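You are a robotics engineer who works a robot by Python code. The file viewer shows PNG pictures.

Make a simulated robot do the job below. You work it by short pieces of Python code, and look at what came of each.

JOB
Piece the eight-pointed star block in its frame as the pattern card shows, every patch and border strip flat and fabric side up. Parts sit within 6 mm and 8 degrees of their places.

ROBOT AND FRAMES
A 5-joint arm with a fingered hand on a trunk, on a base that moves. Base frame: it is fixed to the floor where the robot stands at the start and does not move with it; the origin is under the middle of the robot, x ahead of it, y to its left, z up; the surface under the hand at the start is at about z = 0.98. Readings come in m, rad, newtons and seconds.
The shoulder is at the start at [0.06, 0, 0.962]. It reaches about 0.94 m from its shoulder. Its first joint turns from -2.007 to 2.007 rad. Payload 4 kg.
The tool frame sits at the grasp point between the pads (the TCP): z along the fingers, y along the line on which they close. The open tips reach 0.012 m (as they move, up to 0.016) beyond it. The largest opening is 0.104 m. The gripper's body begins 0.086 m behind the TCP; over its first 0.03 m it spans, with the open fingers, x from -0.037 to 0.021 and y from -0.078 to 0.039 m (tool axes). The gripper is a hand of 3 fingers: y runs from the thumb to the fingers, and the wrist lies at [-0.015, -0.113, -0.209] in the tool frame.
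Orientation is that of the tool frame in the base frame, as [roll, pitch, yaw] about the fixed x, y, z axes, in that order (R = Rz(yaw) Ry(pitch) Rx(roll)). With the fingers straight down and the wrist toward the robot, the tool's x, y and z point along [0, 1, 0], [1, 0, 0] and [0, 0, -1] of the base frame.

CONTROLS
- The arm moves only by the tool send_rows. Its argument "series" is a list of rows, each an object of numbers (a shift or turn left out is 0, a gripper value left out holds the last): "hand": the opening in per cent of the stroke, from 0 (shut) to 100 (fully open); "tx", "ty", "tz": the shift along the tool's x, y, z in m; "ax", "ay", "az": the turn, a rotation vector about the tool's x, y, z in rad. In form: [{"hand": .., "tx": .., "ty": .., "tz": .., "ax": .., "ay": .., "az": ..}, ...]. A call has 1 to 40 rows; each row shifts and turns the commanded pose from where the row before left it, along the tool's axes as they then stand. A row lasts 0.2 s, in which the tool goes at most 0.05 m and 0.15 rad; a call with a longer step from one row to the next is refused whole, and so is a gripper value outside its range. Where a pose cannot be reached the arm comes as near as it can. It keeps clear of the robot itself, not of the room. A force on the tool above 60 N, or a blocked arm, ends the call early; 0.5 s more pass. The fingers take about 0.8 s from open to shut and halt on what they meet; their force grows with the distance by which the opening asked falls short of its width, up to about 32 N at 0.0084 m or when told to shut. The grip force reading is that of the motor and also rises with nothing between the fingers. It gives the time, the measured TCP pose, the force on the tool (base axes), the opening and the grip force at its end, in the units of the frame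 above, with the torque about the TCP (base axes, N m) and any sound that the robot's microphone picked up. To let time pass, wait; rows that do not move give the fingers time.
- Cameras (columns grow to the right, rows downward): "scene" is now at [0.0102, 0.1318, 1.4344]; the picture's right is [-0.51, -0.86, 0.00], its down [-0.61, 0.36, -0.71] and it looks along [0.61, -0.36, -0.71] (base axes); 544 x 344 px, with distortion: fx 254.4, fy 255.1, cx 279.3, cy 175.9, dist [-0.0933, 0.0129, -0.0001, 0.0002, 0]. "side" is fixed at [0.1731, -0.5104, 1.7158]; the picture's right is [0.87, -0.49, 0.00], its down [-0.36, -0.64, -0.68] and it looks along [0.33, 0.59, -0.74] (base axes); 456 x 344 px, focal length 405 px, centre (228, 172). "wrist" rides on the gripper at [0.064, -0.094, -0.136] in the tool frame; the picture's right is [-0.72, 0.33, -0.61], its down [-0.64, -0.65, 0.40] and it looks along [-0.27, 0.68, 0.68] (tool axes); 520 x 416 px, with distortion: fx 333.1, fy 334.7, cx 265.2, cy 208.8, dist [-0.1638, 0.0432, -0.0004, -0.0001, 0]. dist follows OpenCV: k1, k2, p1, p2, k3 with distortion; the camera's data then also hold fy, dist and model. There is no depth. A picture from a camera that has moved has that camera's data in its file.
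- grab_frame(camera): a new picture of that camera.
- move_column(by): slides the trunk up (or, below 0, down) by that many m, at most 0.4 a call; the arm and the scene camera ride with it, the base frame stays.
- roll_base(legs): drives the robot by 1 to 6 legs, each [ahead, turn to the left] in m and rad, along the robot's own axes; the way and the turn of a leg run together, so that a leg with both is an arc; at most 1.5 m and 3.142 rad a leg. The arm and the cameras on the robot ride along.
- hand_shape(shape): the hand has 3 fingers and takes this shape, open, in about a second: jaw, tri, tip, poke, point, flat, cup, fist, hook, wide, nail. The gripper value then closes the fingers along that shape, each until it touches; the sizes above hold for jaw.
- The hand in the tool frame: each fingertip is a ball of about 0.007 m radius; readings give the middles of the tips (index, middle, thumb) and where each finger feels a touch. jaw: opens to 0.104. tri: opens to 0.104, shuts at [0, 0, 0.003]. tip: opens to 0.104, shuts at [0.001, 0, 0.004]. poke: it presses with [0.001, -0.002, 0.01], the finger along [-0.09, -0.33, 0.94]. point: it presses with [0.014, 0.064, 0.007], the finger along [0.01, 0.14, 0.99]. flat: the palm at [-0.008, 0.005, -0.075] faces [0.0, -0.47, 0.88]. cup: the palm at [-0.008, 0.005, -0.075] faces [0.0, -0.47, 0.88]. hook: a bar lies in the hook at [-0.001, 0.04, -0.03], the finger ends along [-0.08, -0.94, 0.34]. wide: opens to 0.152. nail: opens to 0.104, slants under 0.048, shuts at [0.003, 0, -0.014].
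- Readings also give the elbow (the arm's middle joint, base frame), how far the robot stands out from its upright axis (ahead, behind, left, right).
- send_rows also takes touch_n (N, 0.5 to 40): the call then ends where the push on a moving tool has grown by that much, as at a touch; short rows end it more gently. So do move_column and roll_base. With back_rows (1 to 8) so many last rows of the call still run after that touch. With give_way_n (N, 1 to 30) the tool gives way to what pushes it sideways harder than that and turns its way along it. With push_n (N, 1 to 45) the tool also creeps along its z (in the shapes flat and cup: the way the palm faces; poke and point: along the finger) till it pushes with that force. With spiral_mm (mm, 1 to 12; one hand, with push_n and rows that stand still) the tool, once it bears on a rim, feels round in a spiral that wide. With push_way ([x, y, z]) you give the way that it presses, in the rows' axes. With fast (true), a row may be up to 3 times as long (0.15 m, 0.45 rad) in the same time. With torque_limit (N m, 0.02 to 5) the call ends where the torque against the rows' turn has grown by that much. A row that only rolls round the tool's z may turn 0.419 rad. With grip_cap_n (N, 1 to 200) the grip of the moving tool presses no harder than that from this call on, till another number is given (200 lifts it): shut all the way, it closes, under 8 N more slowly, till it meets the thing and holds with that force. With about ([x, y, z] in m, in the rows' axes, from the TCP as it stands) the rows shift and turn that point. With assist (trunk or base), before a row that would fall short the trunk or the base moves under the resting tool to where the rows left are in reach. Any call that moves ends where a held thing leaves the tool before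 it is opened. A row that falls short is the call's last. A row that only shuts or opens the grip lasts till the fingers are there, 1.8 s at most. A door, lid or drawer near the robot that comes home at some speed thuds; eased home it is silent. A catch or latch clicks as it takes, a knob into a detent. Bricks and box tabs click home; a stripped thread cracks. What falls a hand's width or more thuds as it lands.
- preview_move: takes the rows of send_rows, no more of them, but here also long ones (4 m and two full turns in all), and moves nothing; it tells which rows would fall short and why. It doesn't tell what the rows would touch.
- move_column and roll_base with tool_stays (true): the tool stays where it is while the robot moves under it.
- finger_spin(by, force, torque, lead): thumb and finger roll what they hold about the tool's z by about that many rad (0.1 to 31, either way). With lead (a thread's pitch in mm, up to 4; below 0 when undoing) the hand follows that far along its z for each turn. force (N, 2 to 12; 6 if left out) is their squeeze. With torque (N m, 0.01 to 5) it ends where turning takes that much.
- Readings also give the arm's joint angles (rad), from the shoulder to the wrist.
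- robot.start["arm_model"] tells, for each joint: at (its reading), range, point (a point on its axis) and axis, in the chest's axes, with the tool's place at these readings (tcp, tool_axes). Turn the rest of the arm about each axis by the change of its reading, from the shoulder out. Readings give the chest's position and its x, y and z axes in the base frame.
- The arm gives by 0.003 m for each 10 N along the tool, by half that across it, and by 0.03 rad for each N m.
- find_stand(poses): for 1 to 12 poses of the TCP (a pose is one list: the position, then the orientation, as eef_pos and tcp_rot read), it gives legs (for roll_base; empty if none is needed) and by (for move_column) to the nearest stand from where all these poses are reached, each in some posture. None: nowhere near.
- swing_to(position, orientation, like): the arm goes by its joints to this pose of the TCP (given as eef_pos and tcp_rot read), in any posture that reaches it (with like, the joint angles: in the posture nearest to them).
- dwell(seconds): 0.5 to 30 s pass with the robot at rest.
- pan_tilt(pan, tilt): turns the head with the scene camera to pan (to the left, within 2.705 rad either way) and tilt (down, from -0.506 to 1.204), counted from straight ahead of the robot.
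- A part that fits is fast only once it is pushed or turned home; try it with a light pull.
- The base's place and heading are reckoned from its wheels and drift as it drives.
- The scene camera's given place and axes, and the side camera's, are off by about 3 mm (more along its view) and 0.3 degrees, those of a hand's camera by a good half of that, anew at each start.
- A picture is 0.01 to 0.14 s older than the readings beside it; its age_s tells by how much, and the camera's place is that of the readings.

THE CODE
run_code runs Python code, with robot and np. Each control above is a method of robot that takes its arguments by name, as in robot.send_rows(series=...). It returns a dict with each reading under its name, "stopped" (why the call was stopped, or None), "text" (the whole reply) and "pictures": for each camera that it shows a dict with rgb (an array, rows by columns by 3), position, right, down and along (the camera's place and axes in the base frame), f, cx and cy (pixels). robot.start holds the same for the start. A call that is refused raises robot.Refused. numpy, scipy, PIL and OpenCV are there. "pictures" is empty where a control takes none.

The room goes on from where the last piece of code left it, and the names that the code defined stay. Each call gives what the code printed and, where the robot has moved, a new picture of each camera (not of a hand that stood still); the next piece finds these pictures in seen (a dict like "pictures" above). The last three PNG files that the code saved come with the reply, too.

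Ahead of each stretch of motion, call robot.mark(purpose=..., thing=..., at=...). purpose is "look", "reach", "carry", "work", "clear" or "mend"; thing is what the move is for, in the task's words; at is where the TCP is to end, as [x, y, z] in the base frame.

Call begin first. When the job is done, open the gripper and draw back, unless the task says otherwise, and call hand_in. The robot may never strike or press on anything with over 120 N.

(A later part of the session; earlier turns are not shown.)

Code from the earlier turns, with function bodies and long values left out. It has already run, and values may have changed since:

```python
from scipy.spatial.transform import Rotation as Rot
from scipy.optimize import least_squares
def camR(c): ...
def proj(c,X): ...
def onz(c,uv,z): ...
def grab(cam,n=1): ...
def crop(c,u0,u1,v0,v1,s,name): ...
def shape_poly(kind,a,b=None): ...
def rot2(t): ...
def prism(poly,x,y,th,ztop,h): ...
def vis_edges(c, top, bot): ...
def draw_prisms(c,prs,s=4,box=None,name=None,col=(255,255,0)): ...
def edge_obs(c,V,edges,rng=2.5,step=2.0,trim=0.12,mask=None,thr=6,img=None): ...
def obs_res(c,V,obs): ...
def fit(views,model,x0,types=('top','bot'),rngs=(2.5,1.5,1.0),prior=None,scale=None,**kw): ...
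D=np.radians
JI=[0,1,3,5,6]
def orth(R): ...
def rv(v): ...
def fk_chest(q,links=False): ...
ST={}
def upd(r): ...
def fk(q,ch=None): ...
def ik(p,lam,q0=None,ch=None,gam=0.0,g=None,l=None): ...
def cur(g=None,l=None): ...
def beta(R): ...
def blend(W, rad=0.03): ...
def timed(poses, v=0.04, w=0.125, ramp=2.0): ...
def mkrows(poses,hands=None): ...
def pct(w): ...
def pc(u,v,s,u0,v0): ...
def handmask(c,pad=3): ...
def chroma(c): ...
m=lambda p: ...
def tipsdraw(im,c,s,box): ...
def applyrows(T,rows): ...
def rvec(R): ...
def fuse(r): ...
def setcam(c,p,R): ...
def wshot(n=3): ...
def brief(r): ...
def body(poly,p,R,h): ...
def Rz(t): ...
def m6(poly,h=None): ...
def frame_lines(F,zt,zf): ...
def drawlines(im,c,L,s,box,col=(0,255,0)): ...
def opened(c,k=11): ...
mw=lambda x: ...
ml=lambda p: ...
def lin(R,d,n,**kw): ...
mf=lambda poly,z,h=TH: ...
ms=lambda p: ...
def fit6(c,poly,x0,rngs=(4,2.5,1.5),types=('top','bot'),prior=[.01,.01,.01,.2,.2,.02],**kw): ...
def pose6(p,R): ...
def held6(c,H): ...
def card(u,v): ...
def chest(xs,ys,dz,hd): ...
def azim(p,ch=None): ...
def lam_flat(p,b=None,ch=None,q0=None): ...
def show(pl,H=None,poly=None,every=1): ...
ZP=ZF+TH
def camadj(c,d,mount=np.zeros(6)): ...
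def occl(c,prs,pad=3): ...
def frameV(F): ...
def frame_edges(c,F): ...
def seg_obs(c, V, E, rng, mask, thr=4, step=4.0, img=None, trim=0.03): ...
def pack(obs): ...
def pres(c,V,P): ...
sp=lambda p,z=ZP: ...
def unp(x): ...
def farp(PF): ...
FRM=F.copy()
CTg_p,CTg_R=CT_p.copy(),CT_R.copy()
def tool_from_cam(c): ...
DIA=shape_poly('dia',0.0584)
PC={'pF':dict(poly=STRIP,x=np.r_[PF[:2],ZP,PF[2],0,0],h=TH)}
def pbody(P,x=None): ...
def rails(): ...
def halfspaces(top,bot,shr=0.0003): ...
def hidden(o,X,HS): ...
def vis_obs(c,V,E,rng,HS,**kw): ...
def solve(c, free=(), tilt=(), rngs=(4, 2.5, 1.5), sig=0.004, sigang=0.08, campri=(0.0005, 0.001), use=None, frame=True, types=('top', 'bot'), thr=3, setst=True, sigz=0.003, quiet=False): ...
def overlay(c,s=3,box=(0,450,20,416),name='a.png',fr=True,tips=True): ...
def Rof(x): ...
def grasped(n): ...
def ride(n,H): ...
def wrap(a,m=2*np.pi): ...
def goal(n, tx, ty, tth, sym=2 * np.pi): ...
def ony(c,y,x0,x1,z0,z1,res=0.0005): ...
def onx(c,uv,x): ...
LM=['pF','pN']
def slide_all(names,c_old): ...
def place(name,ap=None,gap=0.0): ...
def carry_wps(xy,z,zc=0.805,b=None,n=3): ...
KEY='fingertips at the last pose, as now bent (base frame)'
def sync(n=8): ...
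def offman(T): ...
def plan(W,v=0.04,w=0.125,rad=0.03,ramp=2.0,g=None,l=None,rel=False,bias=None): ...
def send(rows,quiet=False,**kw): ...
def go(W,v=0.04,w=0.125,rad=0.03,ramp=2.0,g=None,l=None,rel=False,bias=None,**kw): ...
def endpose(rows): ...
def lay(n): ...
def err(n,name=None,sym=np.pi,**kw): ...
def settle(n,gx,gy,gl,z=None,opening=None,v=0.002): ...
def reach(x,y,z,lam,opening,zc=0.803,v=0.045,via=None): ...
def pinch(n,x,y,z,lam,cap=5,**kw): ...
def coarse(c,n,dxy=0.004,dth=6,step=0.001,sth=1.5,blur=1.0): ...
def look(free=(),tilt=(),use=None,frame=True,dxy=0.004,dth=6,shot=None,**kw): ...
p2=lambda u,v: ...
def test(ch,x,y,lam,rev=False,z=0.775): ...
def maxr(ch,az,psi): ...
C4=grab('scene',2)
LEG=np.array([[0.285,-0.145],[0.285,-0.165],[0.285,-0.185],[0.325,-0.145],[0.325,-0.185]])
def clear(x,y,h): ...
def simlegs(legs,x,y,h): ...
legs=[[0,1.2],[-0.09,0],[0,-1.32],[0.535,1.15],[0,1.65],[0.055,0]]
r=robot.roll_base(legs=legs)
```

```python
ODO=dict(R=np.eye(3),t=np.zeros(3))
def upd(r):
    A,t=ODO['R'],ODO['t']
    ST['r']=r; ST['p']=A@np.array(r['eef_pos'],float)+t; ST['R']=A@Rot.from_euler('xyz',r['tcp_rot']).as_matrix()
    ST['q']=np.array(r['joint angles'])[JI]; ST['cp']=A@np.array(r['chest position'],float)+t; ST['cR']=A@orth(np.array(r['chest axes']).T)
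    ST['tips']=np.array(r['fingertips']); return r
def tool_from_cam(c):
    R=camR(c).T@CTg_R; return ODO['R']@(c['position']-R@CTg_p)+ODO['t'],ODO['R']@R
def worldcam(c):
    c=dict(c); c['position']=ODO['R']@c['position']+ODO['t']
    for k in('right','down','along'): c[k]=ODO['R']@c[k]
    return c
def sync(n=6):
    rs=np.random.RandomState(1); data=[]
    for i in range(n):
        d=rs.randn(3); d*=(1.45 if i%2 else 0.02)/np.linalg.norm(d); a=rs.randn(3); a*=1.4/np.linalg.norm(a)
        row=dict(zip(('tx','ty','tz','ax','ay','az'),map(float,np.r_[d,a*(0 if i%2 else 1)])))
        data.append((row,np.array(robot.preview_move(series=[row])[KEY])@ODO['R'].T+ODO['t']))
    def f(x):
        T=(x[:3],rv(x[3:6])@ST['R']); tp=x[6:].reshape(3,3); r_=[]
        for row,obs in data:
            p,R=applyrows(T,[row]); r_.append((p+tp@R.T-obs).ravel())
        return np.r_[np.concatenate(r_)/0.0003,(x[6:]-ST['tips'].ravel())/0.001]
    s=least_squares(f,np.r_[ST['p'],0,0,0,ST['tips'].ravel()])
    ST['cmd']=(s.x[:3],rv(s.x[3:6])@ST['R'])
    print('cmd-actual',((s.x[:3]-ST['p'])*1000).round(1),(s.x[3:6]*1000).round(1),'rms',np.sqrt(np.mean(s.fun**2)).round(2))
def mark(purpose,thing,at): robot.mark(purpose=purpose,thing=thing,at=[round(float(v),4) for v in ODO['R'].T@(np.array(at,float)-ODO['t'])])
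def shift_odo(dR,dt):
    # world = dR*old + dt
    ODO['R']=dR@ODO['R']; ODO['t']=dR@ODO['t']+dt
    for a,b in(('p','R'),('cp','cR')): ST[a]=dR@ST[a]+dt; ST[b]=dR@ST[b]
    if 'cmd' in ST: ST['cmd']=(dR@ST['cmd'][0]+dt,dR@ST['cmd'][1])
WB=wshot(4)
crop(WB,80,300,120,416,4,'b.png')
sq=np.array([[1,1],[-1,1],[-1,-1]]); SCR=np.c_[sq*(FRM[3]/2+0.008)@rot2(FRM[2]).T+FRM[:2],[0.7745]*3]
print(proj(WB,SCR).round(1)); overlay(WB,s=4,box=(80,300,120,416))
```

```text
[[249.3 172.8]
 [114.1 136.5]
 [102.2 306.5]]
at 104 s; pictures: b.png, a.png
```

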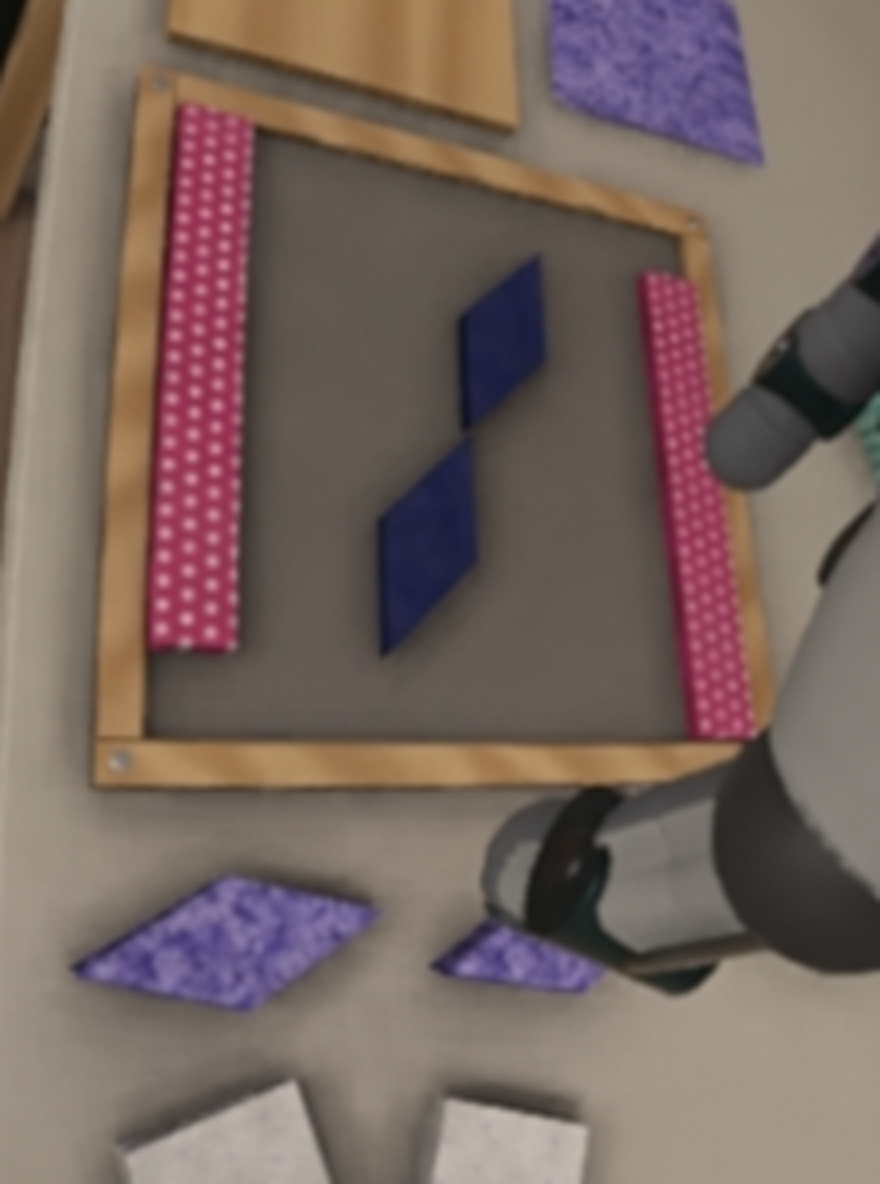

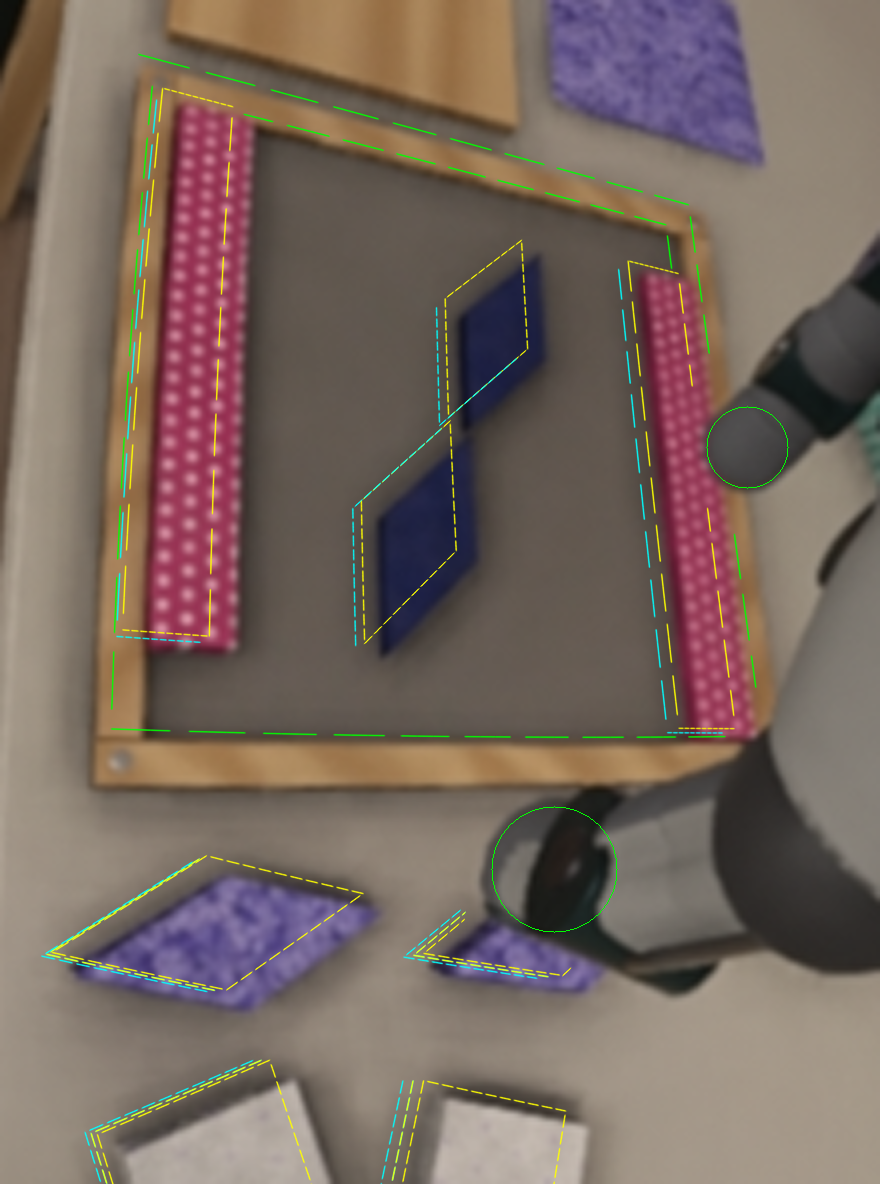

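```python
ob=onz(WB,[pc(695,225,4,80,120),pc(160,84,4,80,120),pc(121,762,4,80,120)],0.7745)
s=least_squares(lambda x:((ob@Rz(x[2]).T+[x[0],x[1],0])-SCR)[:,:2].ravel(),[0,0,0]); print(s.x,np.degrees(s.x[2]),(s.fun*1000).round(1))
shift_odo(Rz(s.x[2]),np.r_[s.x[:2],0]); setcam(WB,ST['p'],ST['R'])
def reloc(c,frac=1.0,**kw):
    p0,R0=ST['p'].copy(),ST['R'].copy()
    cc=solve(c,use=LM,campri=(0.001,0.001),setst=False,rngs=(2.5,1.5),**kw)
    dth=rvec(cc['tR']@R0.T)[2]*frac; dp=(cc['tp']-p0)*frac; dp[2]=0
    shift_odo(Rz(dth),p0+dp-Rz(dth)@p0); setcam(c,ST['p'],ST['R'])
for i in range(3): reloc(WB)
print(ODO,np.degrees(rvec(ODO['R'])[2])); print('shoulder',ST['cp']+ST['cR']@[0.06,0,0])
PC['sqA_t']['types']=PC['sqB_t']['types']=PC['tri1_t']['types']=PC['tri2_t']['types']=('top','inner')
cc=look(free=['purB_t','sqA_t','sqB_t'],shot=WB,setst=False); overlay(cc,s=4,box=(80,300,120,416))
sync()
```

```text
[-0.01028882  0.00541511 -0.00053839] -0.03084730764668612 [-0.1 -0.1 -0.1 -0.4  0.1  0.5]
cam corr [ 0.3 -1.2 -0.1 -0.2  0.2 -0.4] frame pts 98
cam corr [-0.  -0.2 -0.1  0.1  0.3 -0.2] frame pts 98
cam corr [-0.  -0.  -0.1  0.1  0.2 -0.1] frame pts 98
{'R': array([[ 0.99999925,  0.0012226 ,  0.        ],
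       [-0.0012226 ,  0.99999925,  0.        ],
       [ 0.        ,  0.        ,  1.        ]]), 't': array([-0.01006061,  0.0042131 ,  0.        ])} -0.07004974831354864
shoulder [ 0.08464856 -0.3460877   1.20998997]
coarse purB_t [-1. -3.] 0.0 3.71
coarse sqA_t [-2. -3.] 0.0 5.62
coarse sqB_t [-2. -3.] 0.0 5.69
cam corr [-0.  -0.   0.1 -0.1  0.3 -0.1] frame pts 98
purB_t [ 0.3365 -0.0078  0.778 ] [7.87 0.   0.  ] n 60 res 0.44 in tool [-56.3  13.7 335.4]
sqA_t [ 0.4269 -0.1039  0.778 ] [-17.86   0.     0.  ] n 22 res 0.07 in tool [-184.9  -15.6  332.8]
sqB_t [ 0.3326 -0.0906  0.778 ] [16.56  0.    0.  ] n 24 res 0.02 in tool [-99.2 -57.2 334.6]
cmd-actual [-0.1  0.5  0.2] [0.6 0.1 1.4] rms 0.65
at 104 s; pictures: scene, wrist, side, a.png
```

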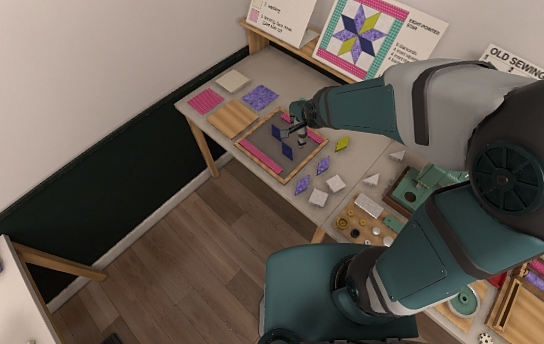

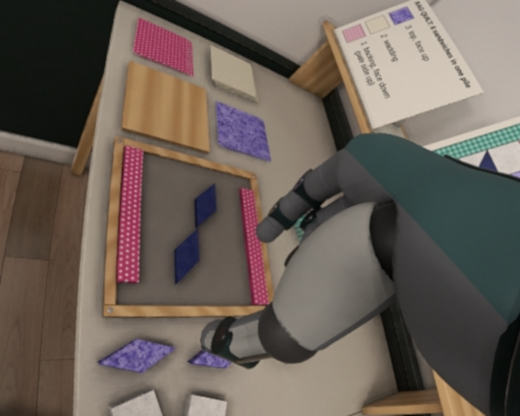

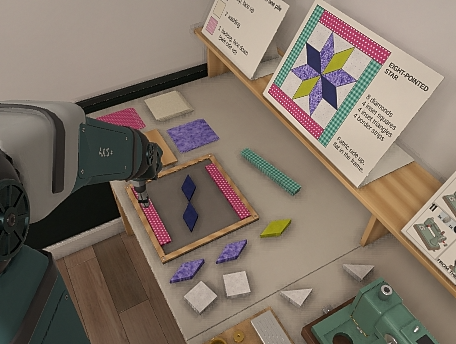

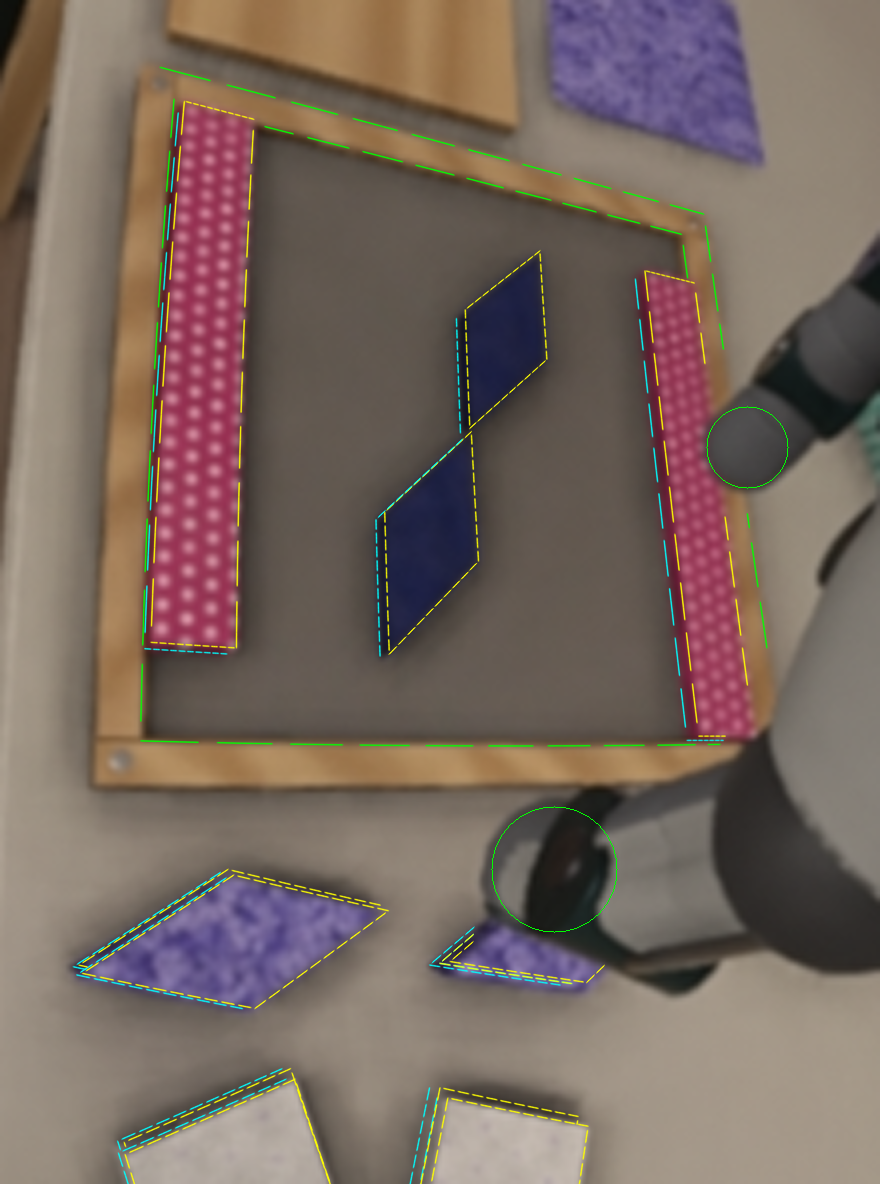

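```python
for k in('purA','green','tri1','tri2'):
    for s_ in('_t','_l'): PC[k+s_]['x'][:2]+=[-0.001,-0.003]
for k in('purB','sqA','sqB'): PC[k+'_l']['x'][[0,1,3]]=PC[k+'_t']['x'][[0,1,3]]
def dgrip(n,side,off=0.0,az=None):
    # parallel grip on a diamond: side=+1/-1 picks the pair; off shifts toward the +axis tip
    x=PC[n]['x']; nrm=x[3]+side*D(67.5); u=x[3]-side*D(22.5); az=azim(x[:2]) if az is None else az
    lam=az+wrap(nrm-az,np.pi); return x[0]+off*np.cos(u),x[1]+off*np.sin(u),lam
gx,gy,gl=dgrip('purA_t',1,0.0025); print(gx,gy,np.degrees(gl))
mark('reach','purple diamond',[gx,gy,0.78])
pl=plan([(gx,gy,0.85,gl),(gx,gy,0.793,gl)],v=0.048,rad=0.04); print(len(pl['rows']),pl['Q'][:,2].max())
r=send(pl['rows'])
cc=look(free=['purA_t'],campri=(0.001,0.001)); overlay(cc,box=(0,450,0,416))
```

```text
0.467501229304779 -0.01440437482280517 77.22515913312346
10 2.418712682138831
t=106.8 stop=None G=[ 0.4681 -0.0152  0.7927] lam=77.10 gam=-0.14 beta=-31.2 F=[-0.8, 0.1, -0.5] gap=0.0566 gf=0.1 idx=[-0.0001  0.0349  0.0041] th=[ 0.0004 -0.0367  0.0028] chestz=1.21
    {'stops so far': 3}
    cmd-act [-0.6  0.8  1.2] [ 2.4 -0.4  2.3]
coarse purA_t [0. 0.] 0.0 3.05
cam corr [ 1.7  1.1 -0.5 -0.6  1.1 -1.2] frame pts 67
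purA_t [ 0.4655 -0.013   0.778 ] [10.33  0.    0.  ] n 97 res 0.21 in tool [11.2 -0.3 12.8]
at 107 s; pictures: scene, wrist, side, a.png
```

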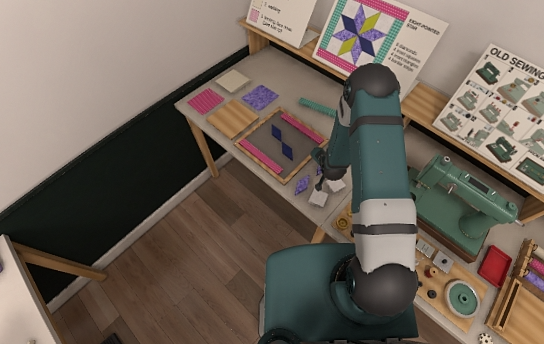

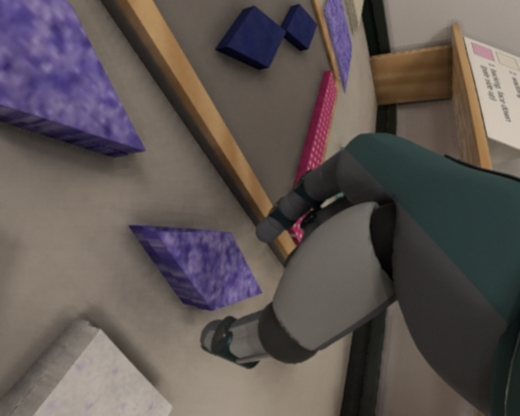

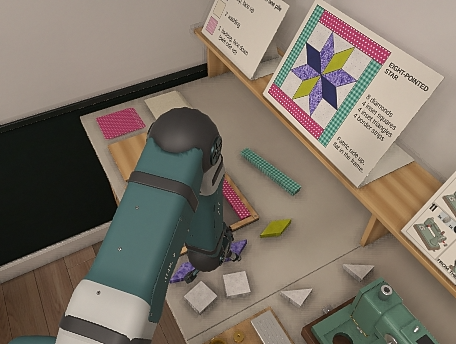

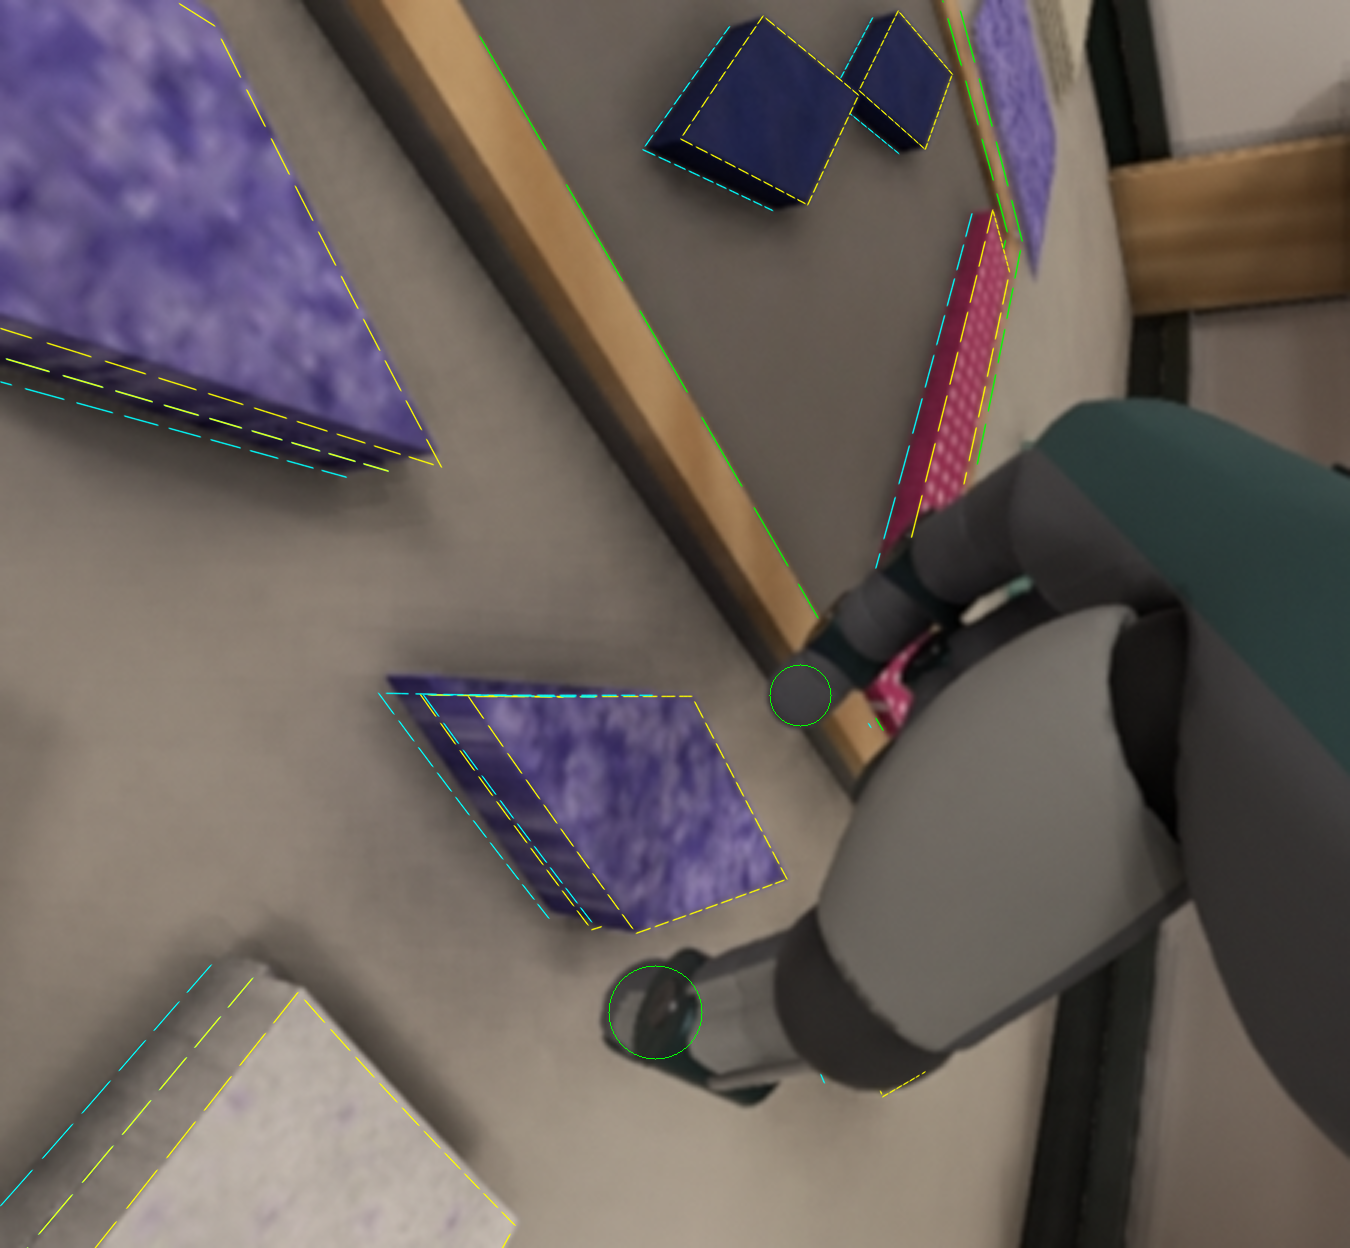

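```python
def absorb(d):
    d=np.r_[d,0]; ODO['t']=ODO['t']+d; ST['cp']=ST['cp']+d; ST['cmd']=(ST['cmd'][0]+d,ST['cmd'][1])
absorb([0.001,0.001])
_brief=brief
def brief(r): _brief({k:v for k,v in r.items() if k!='stops so far'})
def holding(r): return 'touch' in r and r['touch'][0] is not None and r['touch'][2] is not None
gx,gy,gl=dgrip('purA_t',1,0.0028)
r=pinch('purA_t',gx,gy,0.7785,gl); assert holding(r)
cc=look(free=['purA_t'],dxy=0.002,dth=3)
H=grasped('purA_t'); CEN=np.array([0.4381,0.1957])
gx,gy,gl=goal('purA_t',*place('D3',gap=0.004),sym=np.pi); print(gx,gy,np.degrees(gl),np.degrees(lam_flat([gx,gy])))
mark('carry','purple diamond',[gx,gy,0.78])
W=carry_wps((gx,gy),0.7835,zc=0.80,n=2); W[-1]=(*W[-1][:3],gl); W[-2]=(*W[-2][:3],gl)
pl=plan(W,v=0.04,rad=0.014); show(pl,H,DIA,2)
r=send(pl['rows']); PC['D3']=PC.pop('purA_t'); ride('D3',H)
cc=look(tilt=['D3'],sigz=0.0003,dxy=0.002,dth=3,campri=(0.0008,0.001)); overlay(cc,box=(0,450,0,416)); err('D3')
```

```text
t=109.3 stop=None G=[ 0.467  -0.0142  0.7793] lam=77.64 gam=0.11 beta=-31.9 F=[-0.5, 0.1, -0.6] gap=0.0352 gf=5.2 idx=[0.0002 0.0241 0.0036] th=[-0.0005 -0.028   0.0033] chestz=1.21
    {'touch': [[0.0004, 0.0187, 0.0031], None, [0.0002, -0.0214, 0.003]]}
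    cmd-act [-0.1  1.2  1. ] [ 0.9 -2.1  6.7]
coarse purA_t [-2.  0.] -1.5 3.05
cam corr [ 0.   0.4 -0.1 -0.8  0.9 -0.6] frame pts 63
purA_t [ 0.4635 -0.0122  0.778 ] [10.5  0.   0. ] n 54 res 0.31 in tool [3.8 0.3 2. ]
0.49573845206158973 0.21707367193964636 89.47540508353057 90.2124230464378
[ 0.467  -0.0138  0.7885] lam=77.7 b=-31.7 low=0.7782
[0.4742 0.0441 0.8   ] lam=81.4 b=-31.4 low=0.7895
[0.4834 0.1183 0.8   ] lam=85.7 b=-31.5 low=0.7896
[0.4927 0.1924 0.8   ] lam=88.5 b=-30.9 low=0.7891
[0.4957 0.2171 0.7835] lam=89.5 b=-30.9 low=0.7726
t=111.6 stop=None G=[0.495  0.2163 0.7844] lam=89.60 gam=-0.09 beta=-31.1 F=[-0.2, 0.6, -0.2] gap=0.0358 gf=5.7 idx=[0.0002 0.0241 0.0036] th=[-0.0005 -0.028   0.0033] chestz=1.21
    {'touch': [[-0.0001, 0.0179, 0.004], None, [0.0004, -0.0224, 0.0033]]}
    cmd-act [0.7 0.7 0. ] [ 1.6  2.8 -2.2]
coarse D3 [ 0. -2.] 0.0 4.13
cam corr [ 0.5 -1.1  0.3 -0.4 -0.5 -0.1] frame pts 64
D3 [0.4932 0.2154 0.7833] [22.49  0.1  -3.64] n 54 res 0.09 in tool [ 2.7 -0.3  2.9]
D3 error mm [ 4.9 -1. ] deg 0.12
at 112 s; pictures: scene, wrist, side, a.png
```

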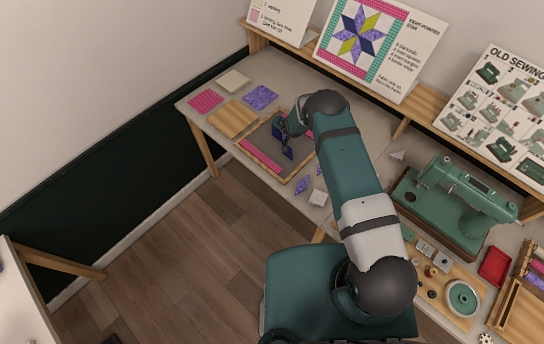

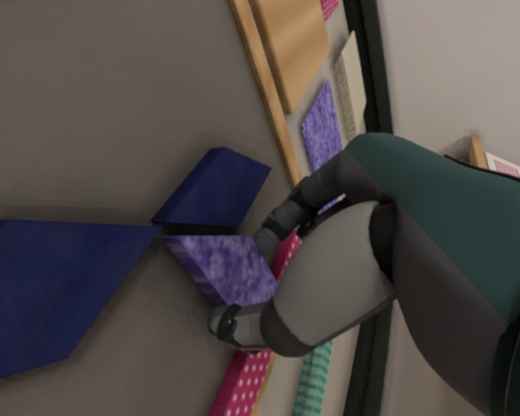

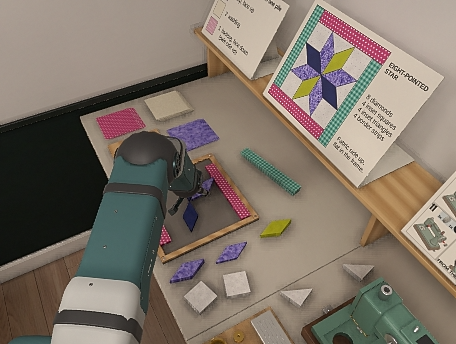

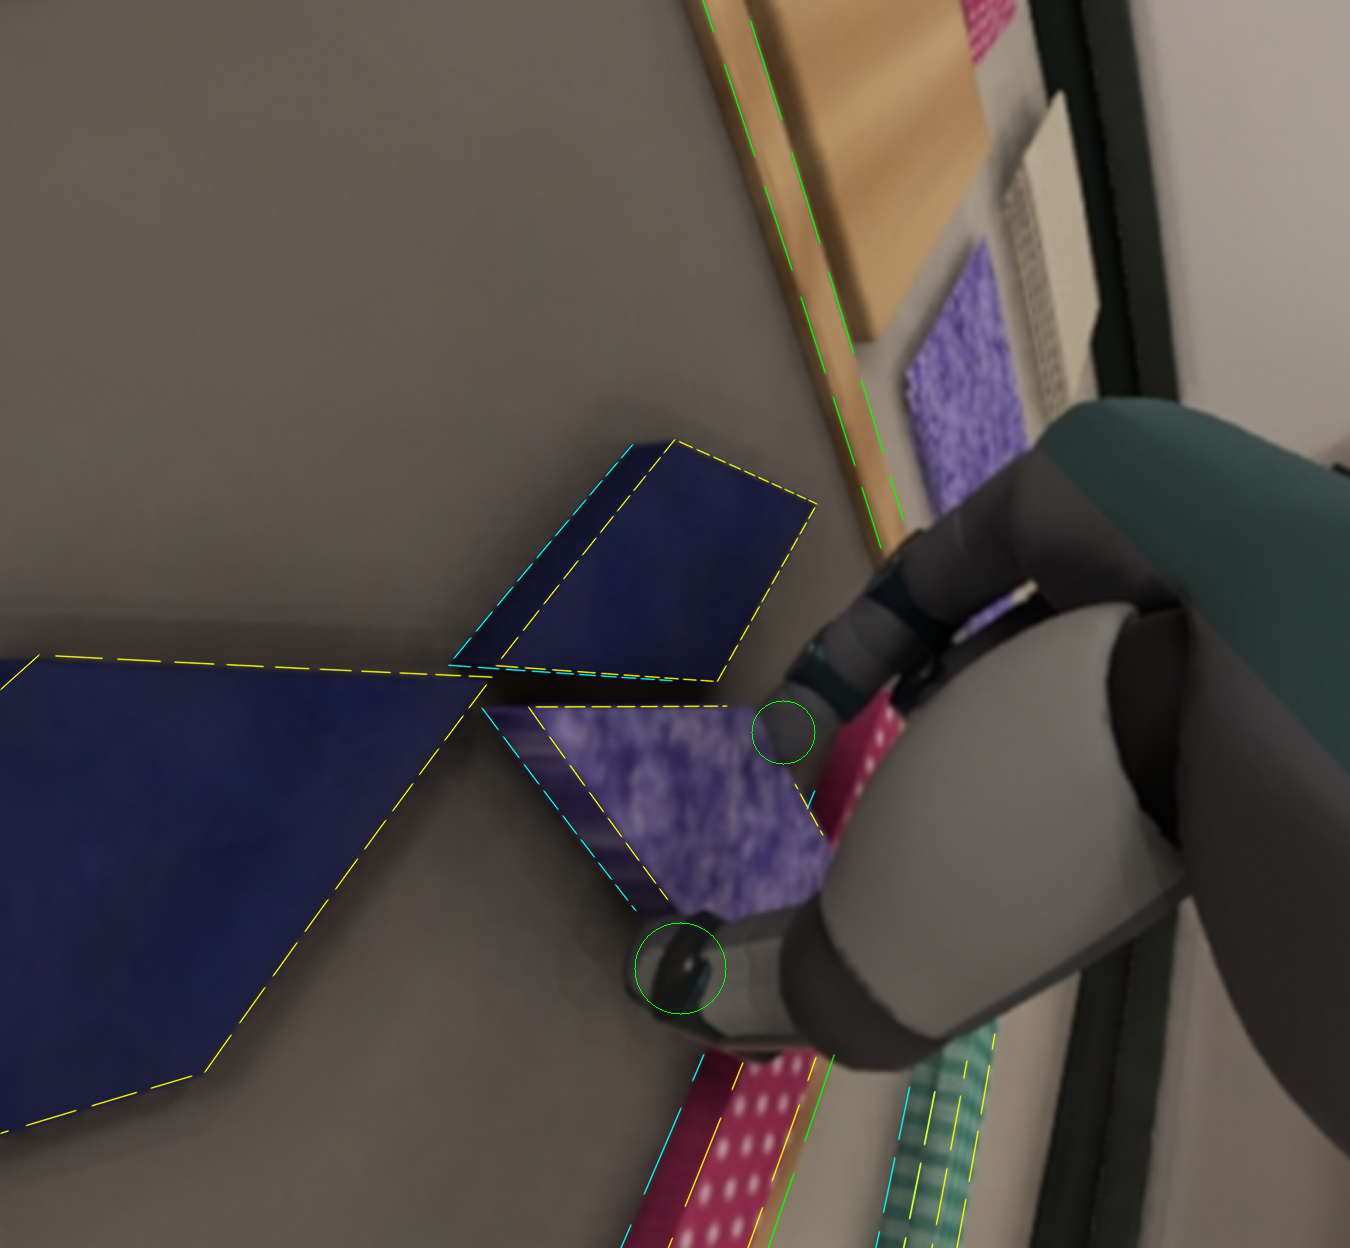

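```python
tx,ty,tt=place('D3'); c0=cur()
gx,gy,gl=goal('D3',tx+0.0005,ty-0.002,tt,sym=np.pi)
r=go([(gx,gy,c0[2]-0.0005,gl),(gx,gy,0.7781,gl)],v=0.003,rad=0.0015,ramp=1,rel=True)
slide_all(['D3'],c0); lay('D3')
cc=look(free=['D3'],dxy=0.002,dth=3); overlay(cc,s=4,box=(100,340,110,380)); err('D3')
```

```text
t=112.7 stop=None G=[0.4909 0.2146 0.778 ] lam=89.40 gam=-0.08 beta=-30.6 F=[-0.2, -0.1, 0.7] gap=0.0358 gf=4.9 idx=[0.0002 0.0241 0.0036] th=[-0.0005 -0.028   0.0033] chestz=1.21
    {'touch': [[0.0001, 0.0192, 0.0048], None, [0.0013, -0.0236, 0.0045]]}
    cmd-act [ 0.5  1.4 -0.2] [ 3.3  1.5 -0.9]
coarse D3 [0. 0.] 0.0 4.46
cam corr [-0.  -0.3 -0.2 -1.   0.  -0. ] frame pts 60
D3 [0.4885 0.2142 0.777 ] [22.23  0.    0.  ] n 55 res 0.1 in tool [ 2.5 -0.5  2.5]
D3 error mm [ 0.2 -2.1] deg -0.13
at 113 s; pictures: scene, wrist, side, a.png
```

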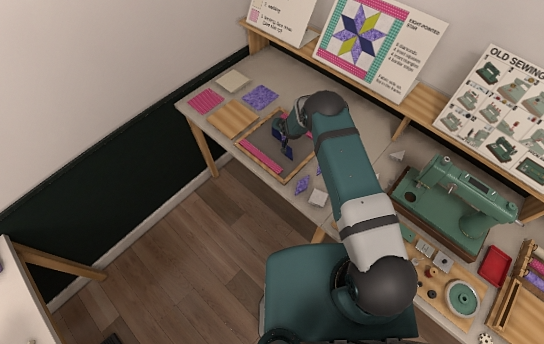

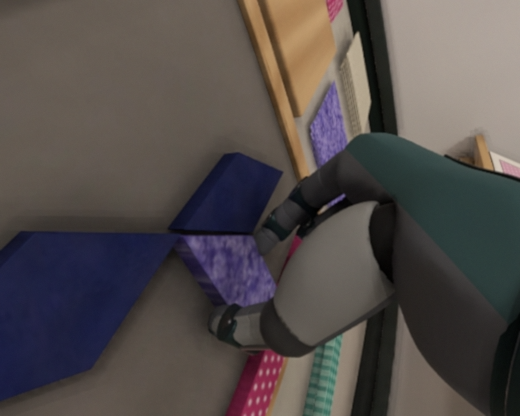

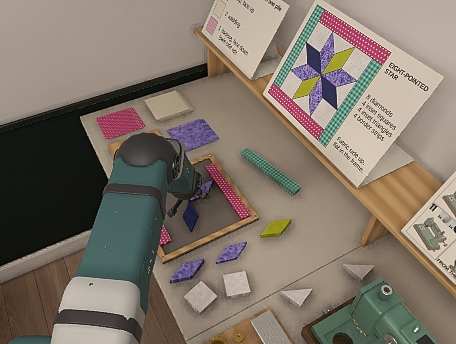

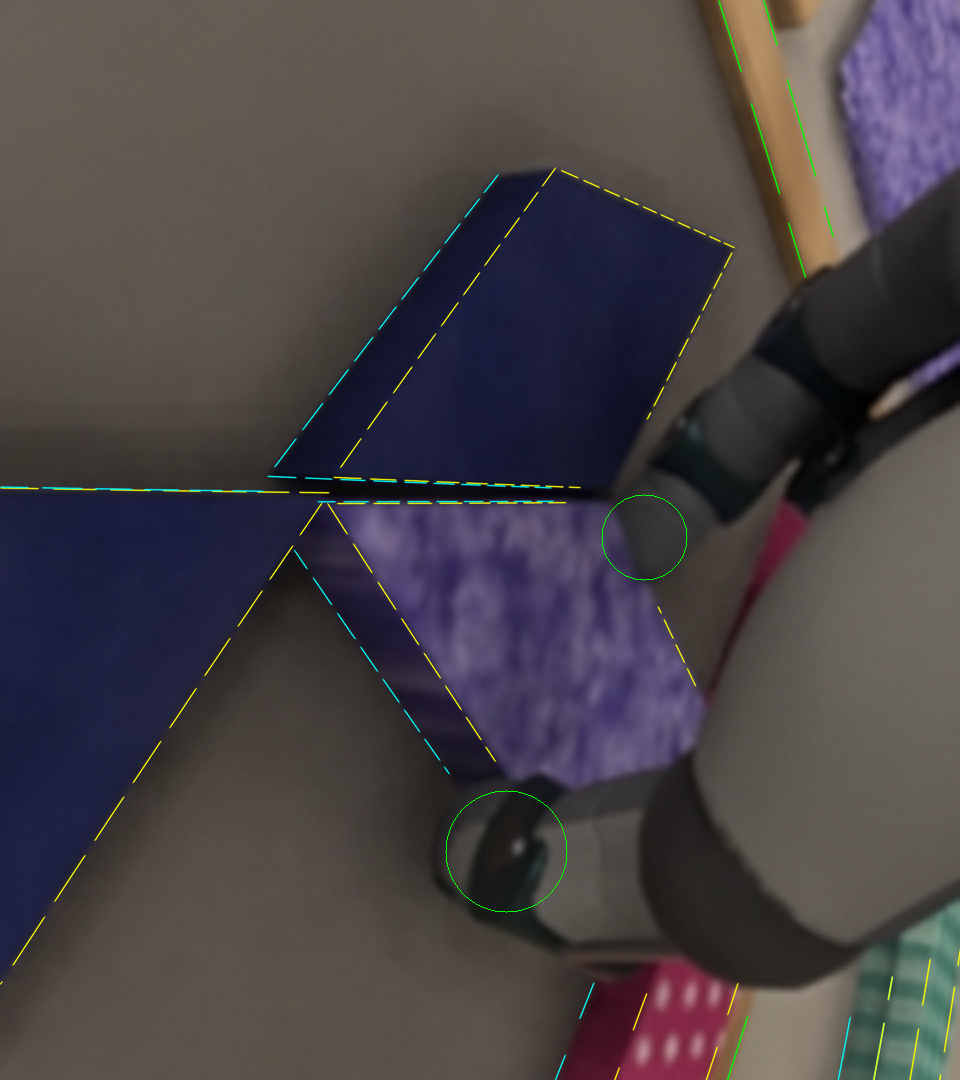

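```python
def finish(n,tgt,sym=np.pi,z=0.7781,opening=47,check=(),**kw):
    gx,gy,gl=goal(n,*tgt,sym=sym); c0=cur()
    r=settle(n,gx,gy,gl,z=z,opening=opening); slide_all([n],c0); lay(n)
    cc=look(free=[n]+list(check),dxy=0.002,dth=3,**kw)
    if n not in LM: LM.append(n)
    return cc
cc=finish('D3',place('D3'),check=['D4']); overlay(cc,s=4,box=(100,340,110,380)); err('D3'); err('D4')
```

```text
t=114.6 stop=None G=[0.4907 0.2169 0.7779] lam=89.46 gam=-0.00 beta=-30.6 F=[0.0, 0.1, -0.2] gap=0.0489 gf=0.1 idx=[-0.0005  0.0315  0.0033] th=[-0.0002 -0.0331  0.0028] chestz=1.21
    {'mean force': [0.04, -0.02, 0.07]}
    cmd-act [0.5 1.3 0.2] [4.4 1.3 0.4]
coarse D3 [0. 0.] 0.0 4.08
coarse D4 [0. 0.] 0.0 4.49
cam corr [ 0.5  0.  -0.4 -1.8  0.2  0. ] frame pts 61
D3 [0.4888 0.2165 0.777 ] [22.08  0.    0.  ] n 65 res 0.12 in tool [ 2.3 -0.8  2.3]
D4 [0.4585 0.2449 0.777 ] [67.04  0.    0.  ] n 89 res 0.23 in tool [ 28.6  27.3 -13.3]
D3 error mm [0.6 0.2] deg -0.28
D4 error mm [-0.4 -0.9] deg -0.32
at 115 s; pictures: scene, wrist, side, a.png
```

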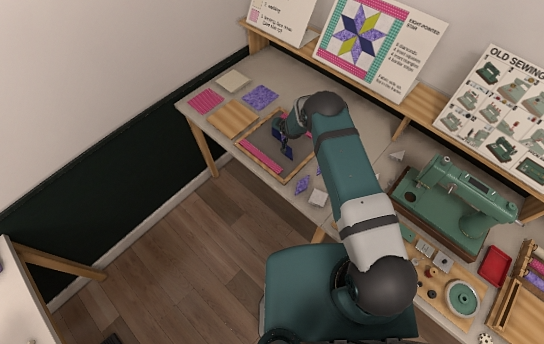

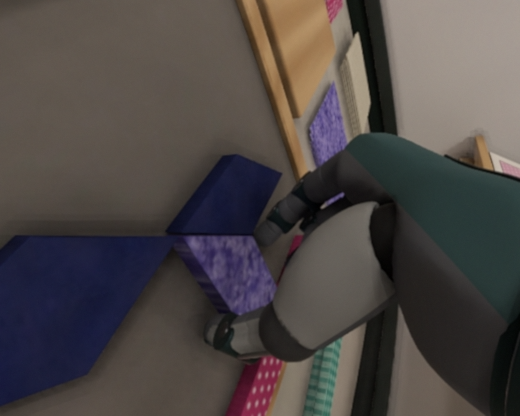

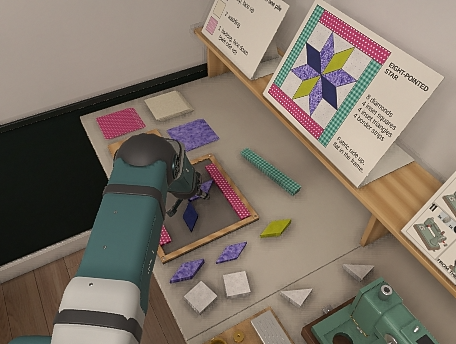

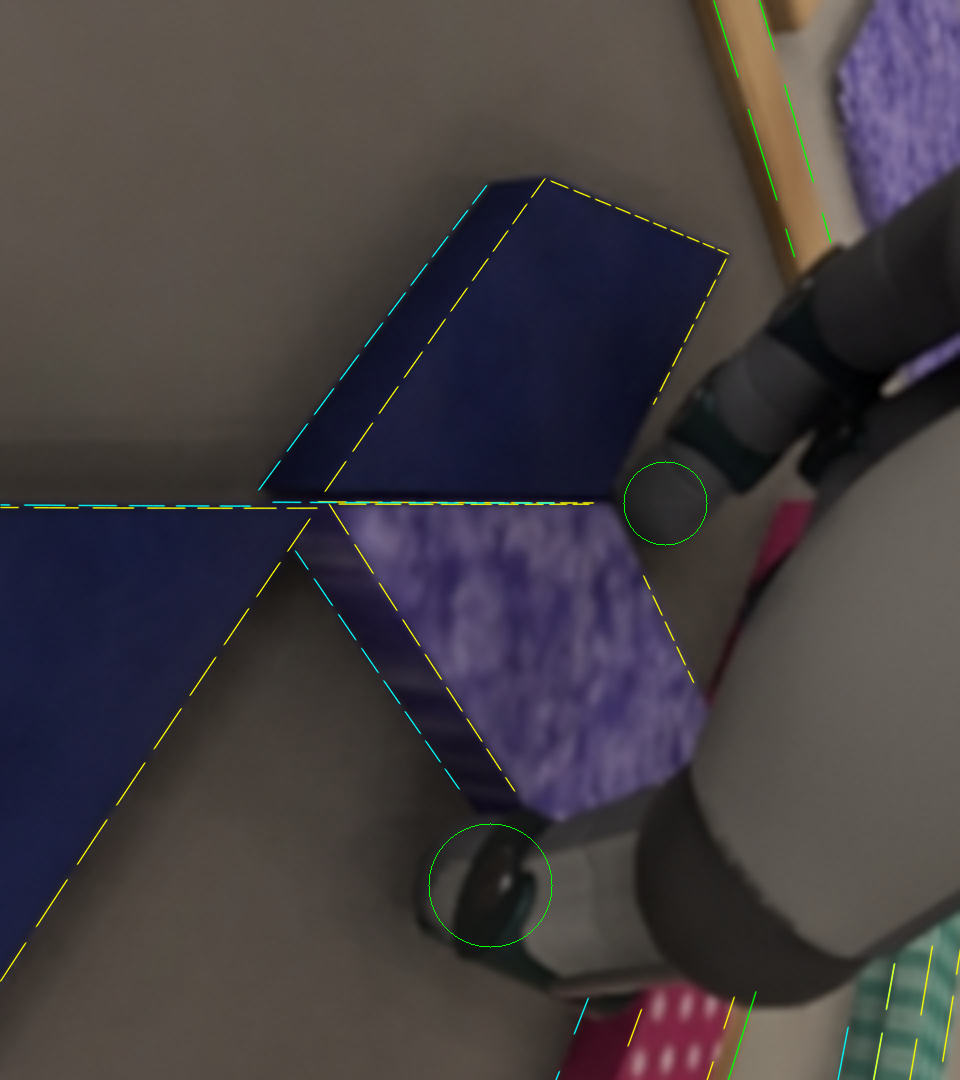

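```python
PC['D4']['x'][[0,1,3]]=[0.4588,0.2457,D(66.5)]
_vis_obs=vis_obs
def vis_obs(c,V,E,rng,HS,**kw):
    o=_vis_obs(c,V,E,rng,HS,**kw)
    if o and len(V)==8 and any(np.linalg.norm(V[:4].mean(0)-PC[n]['x'][:3])<0.006 for n in('D4','D8')):
        cen=V[:4].mean(0); keep=[]
        for a in o:
            X=V[a[0]]+a[2]*(V[a[1]]-V[a[0]]); t=V[a[1]]-V[a[0]]; nr=np.array([t[1],-t[0],0]); nr/=np.linalg.norm(nr)
            if nr@(X-cen)<0: nr=-nr
            Y=X+0.003*nr; Y[2]=ZP-0.002
            if not any((N@Y<d).all() for N,d in HS): keep.append(a)
        o=keep
    return o
PC['purA_l']['x'][[0,1,3]]=[0.4645,-0.011,D(8)]
gx,gy,gl=dgrip('purA_l',1,-0.0035)
mark('reach','second purple diamond',[gx,gy,0.772])
r=reach(gx,gy,0.7725,gl,54,zc=0.80)
cc=look(free=['purA_l']); overlay(cc,s=3,box=(60,400,60,416))
```

```text
t=116.8 stop=None G=[ 0.4615 -0.0117  0.7728] lam=75.44 gam=-0.06 beta=-28.5 F=[-0.1, -0.8, 0.8] gap=0.0557 gf=0.0 idx=[0.0004 0.0352 0.0041] th=[ 0.0008 -0.0364  0.0027] chestz=1.21
    cmd-act [-0.4  1.6  0.6] [2.  3.3 1.1]
coarse purA_l [ 1. -1.] 0.0 3.47
cam corr [ 0.2 -0.4 -0.4 -0.3  0.4 -0.6] frame pts 59
purA_l [ 0.4652 -0.0129  0.769 ] [8.17 0.   0.  ] n 69 res 0.14 in tool [-1.6 -0.3  7.7]
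at 117 s; pictures: scene, wrist, side, a.png
```

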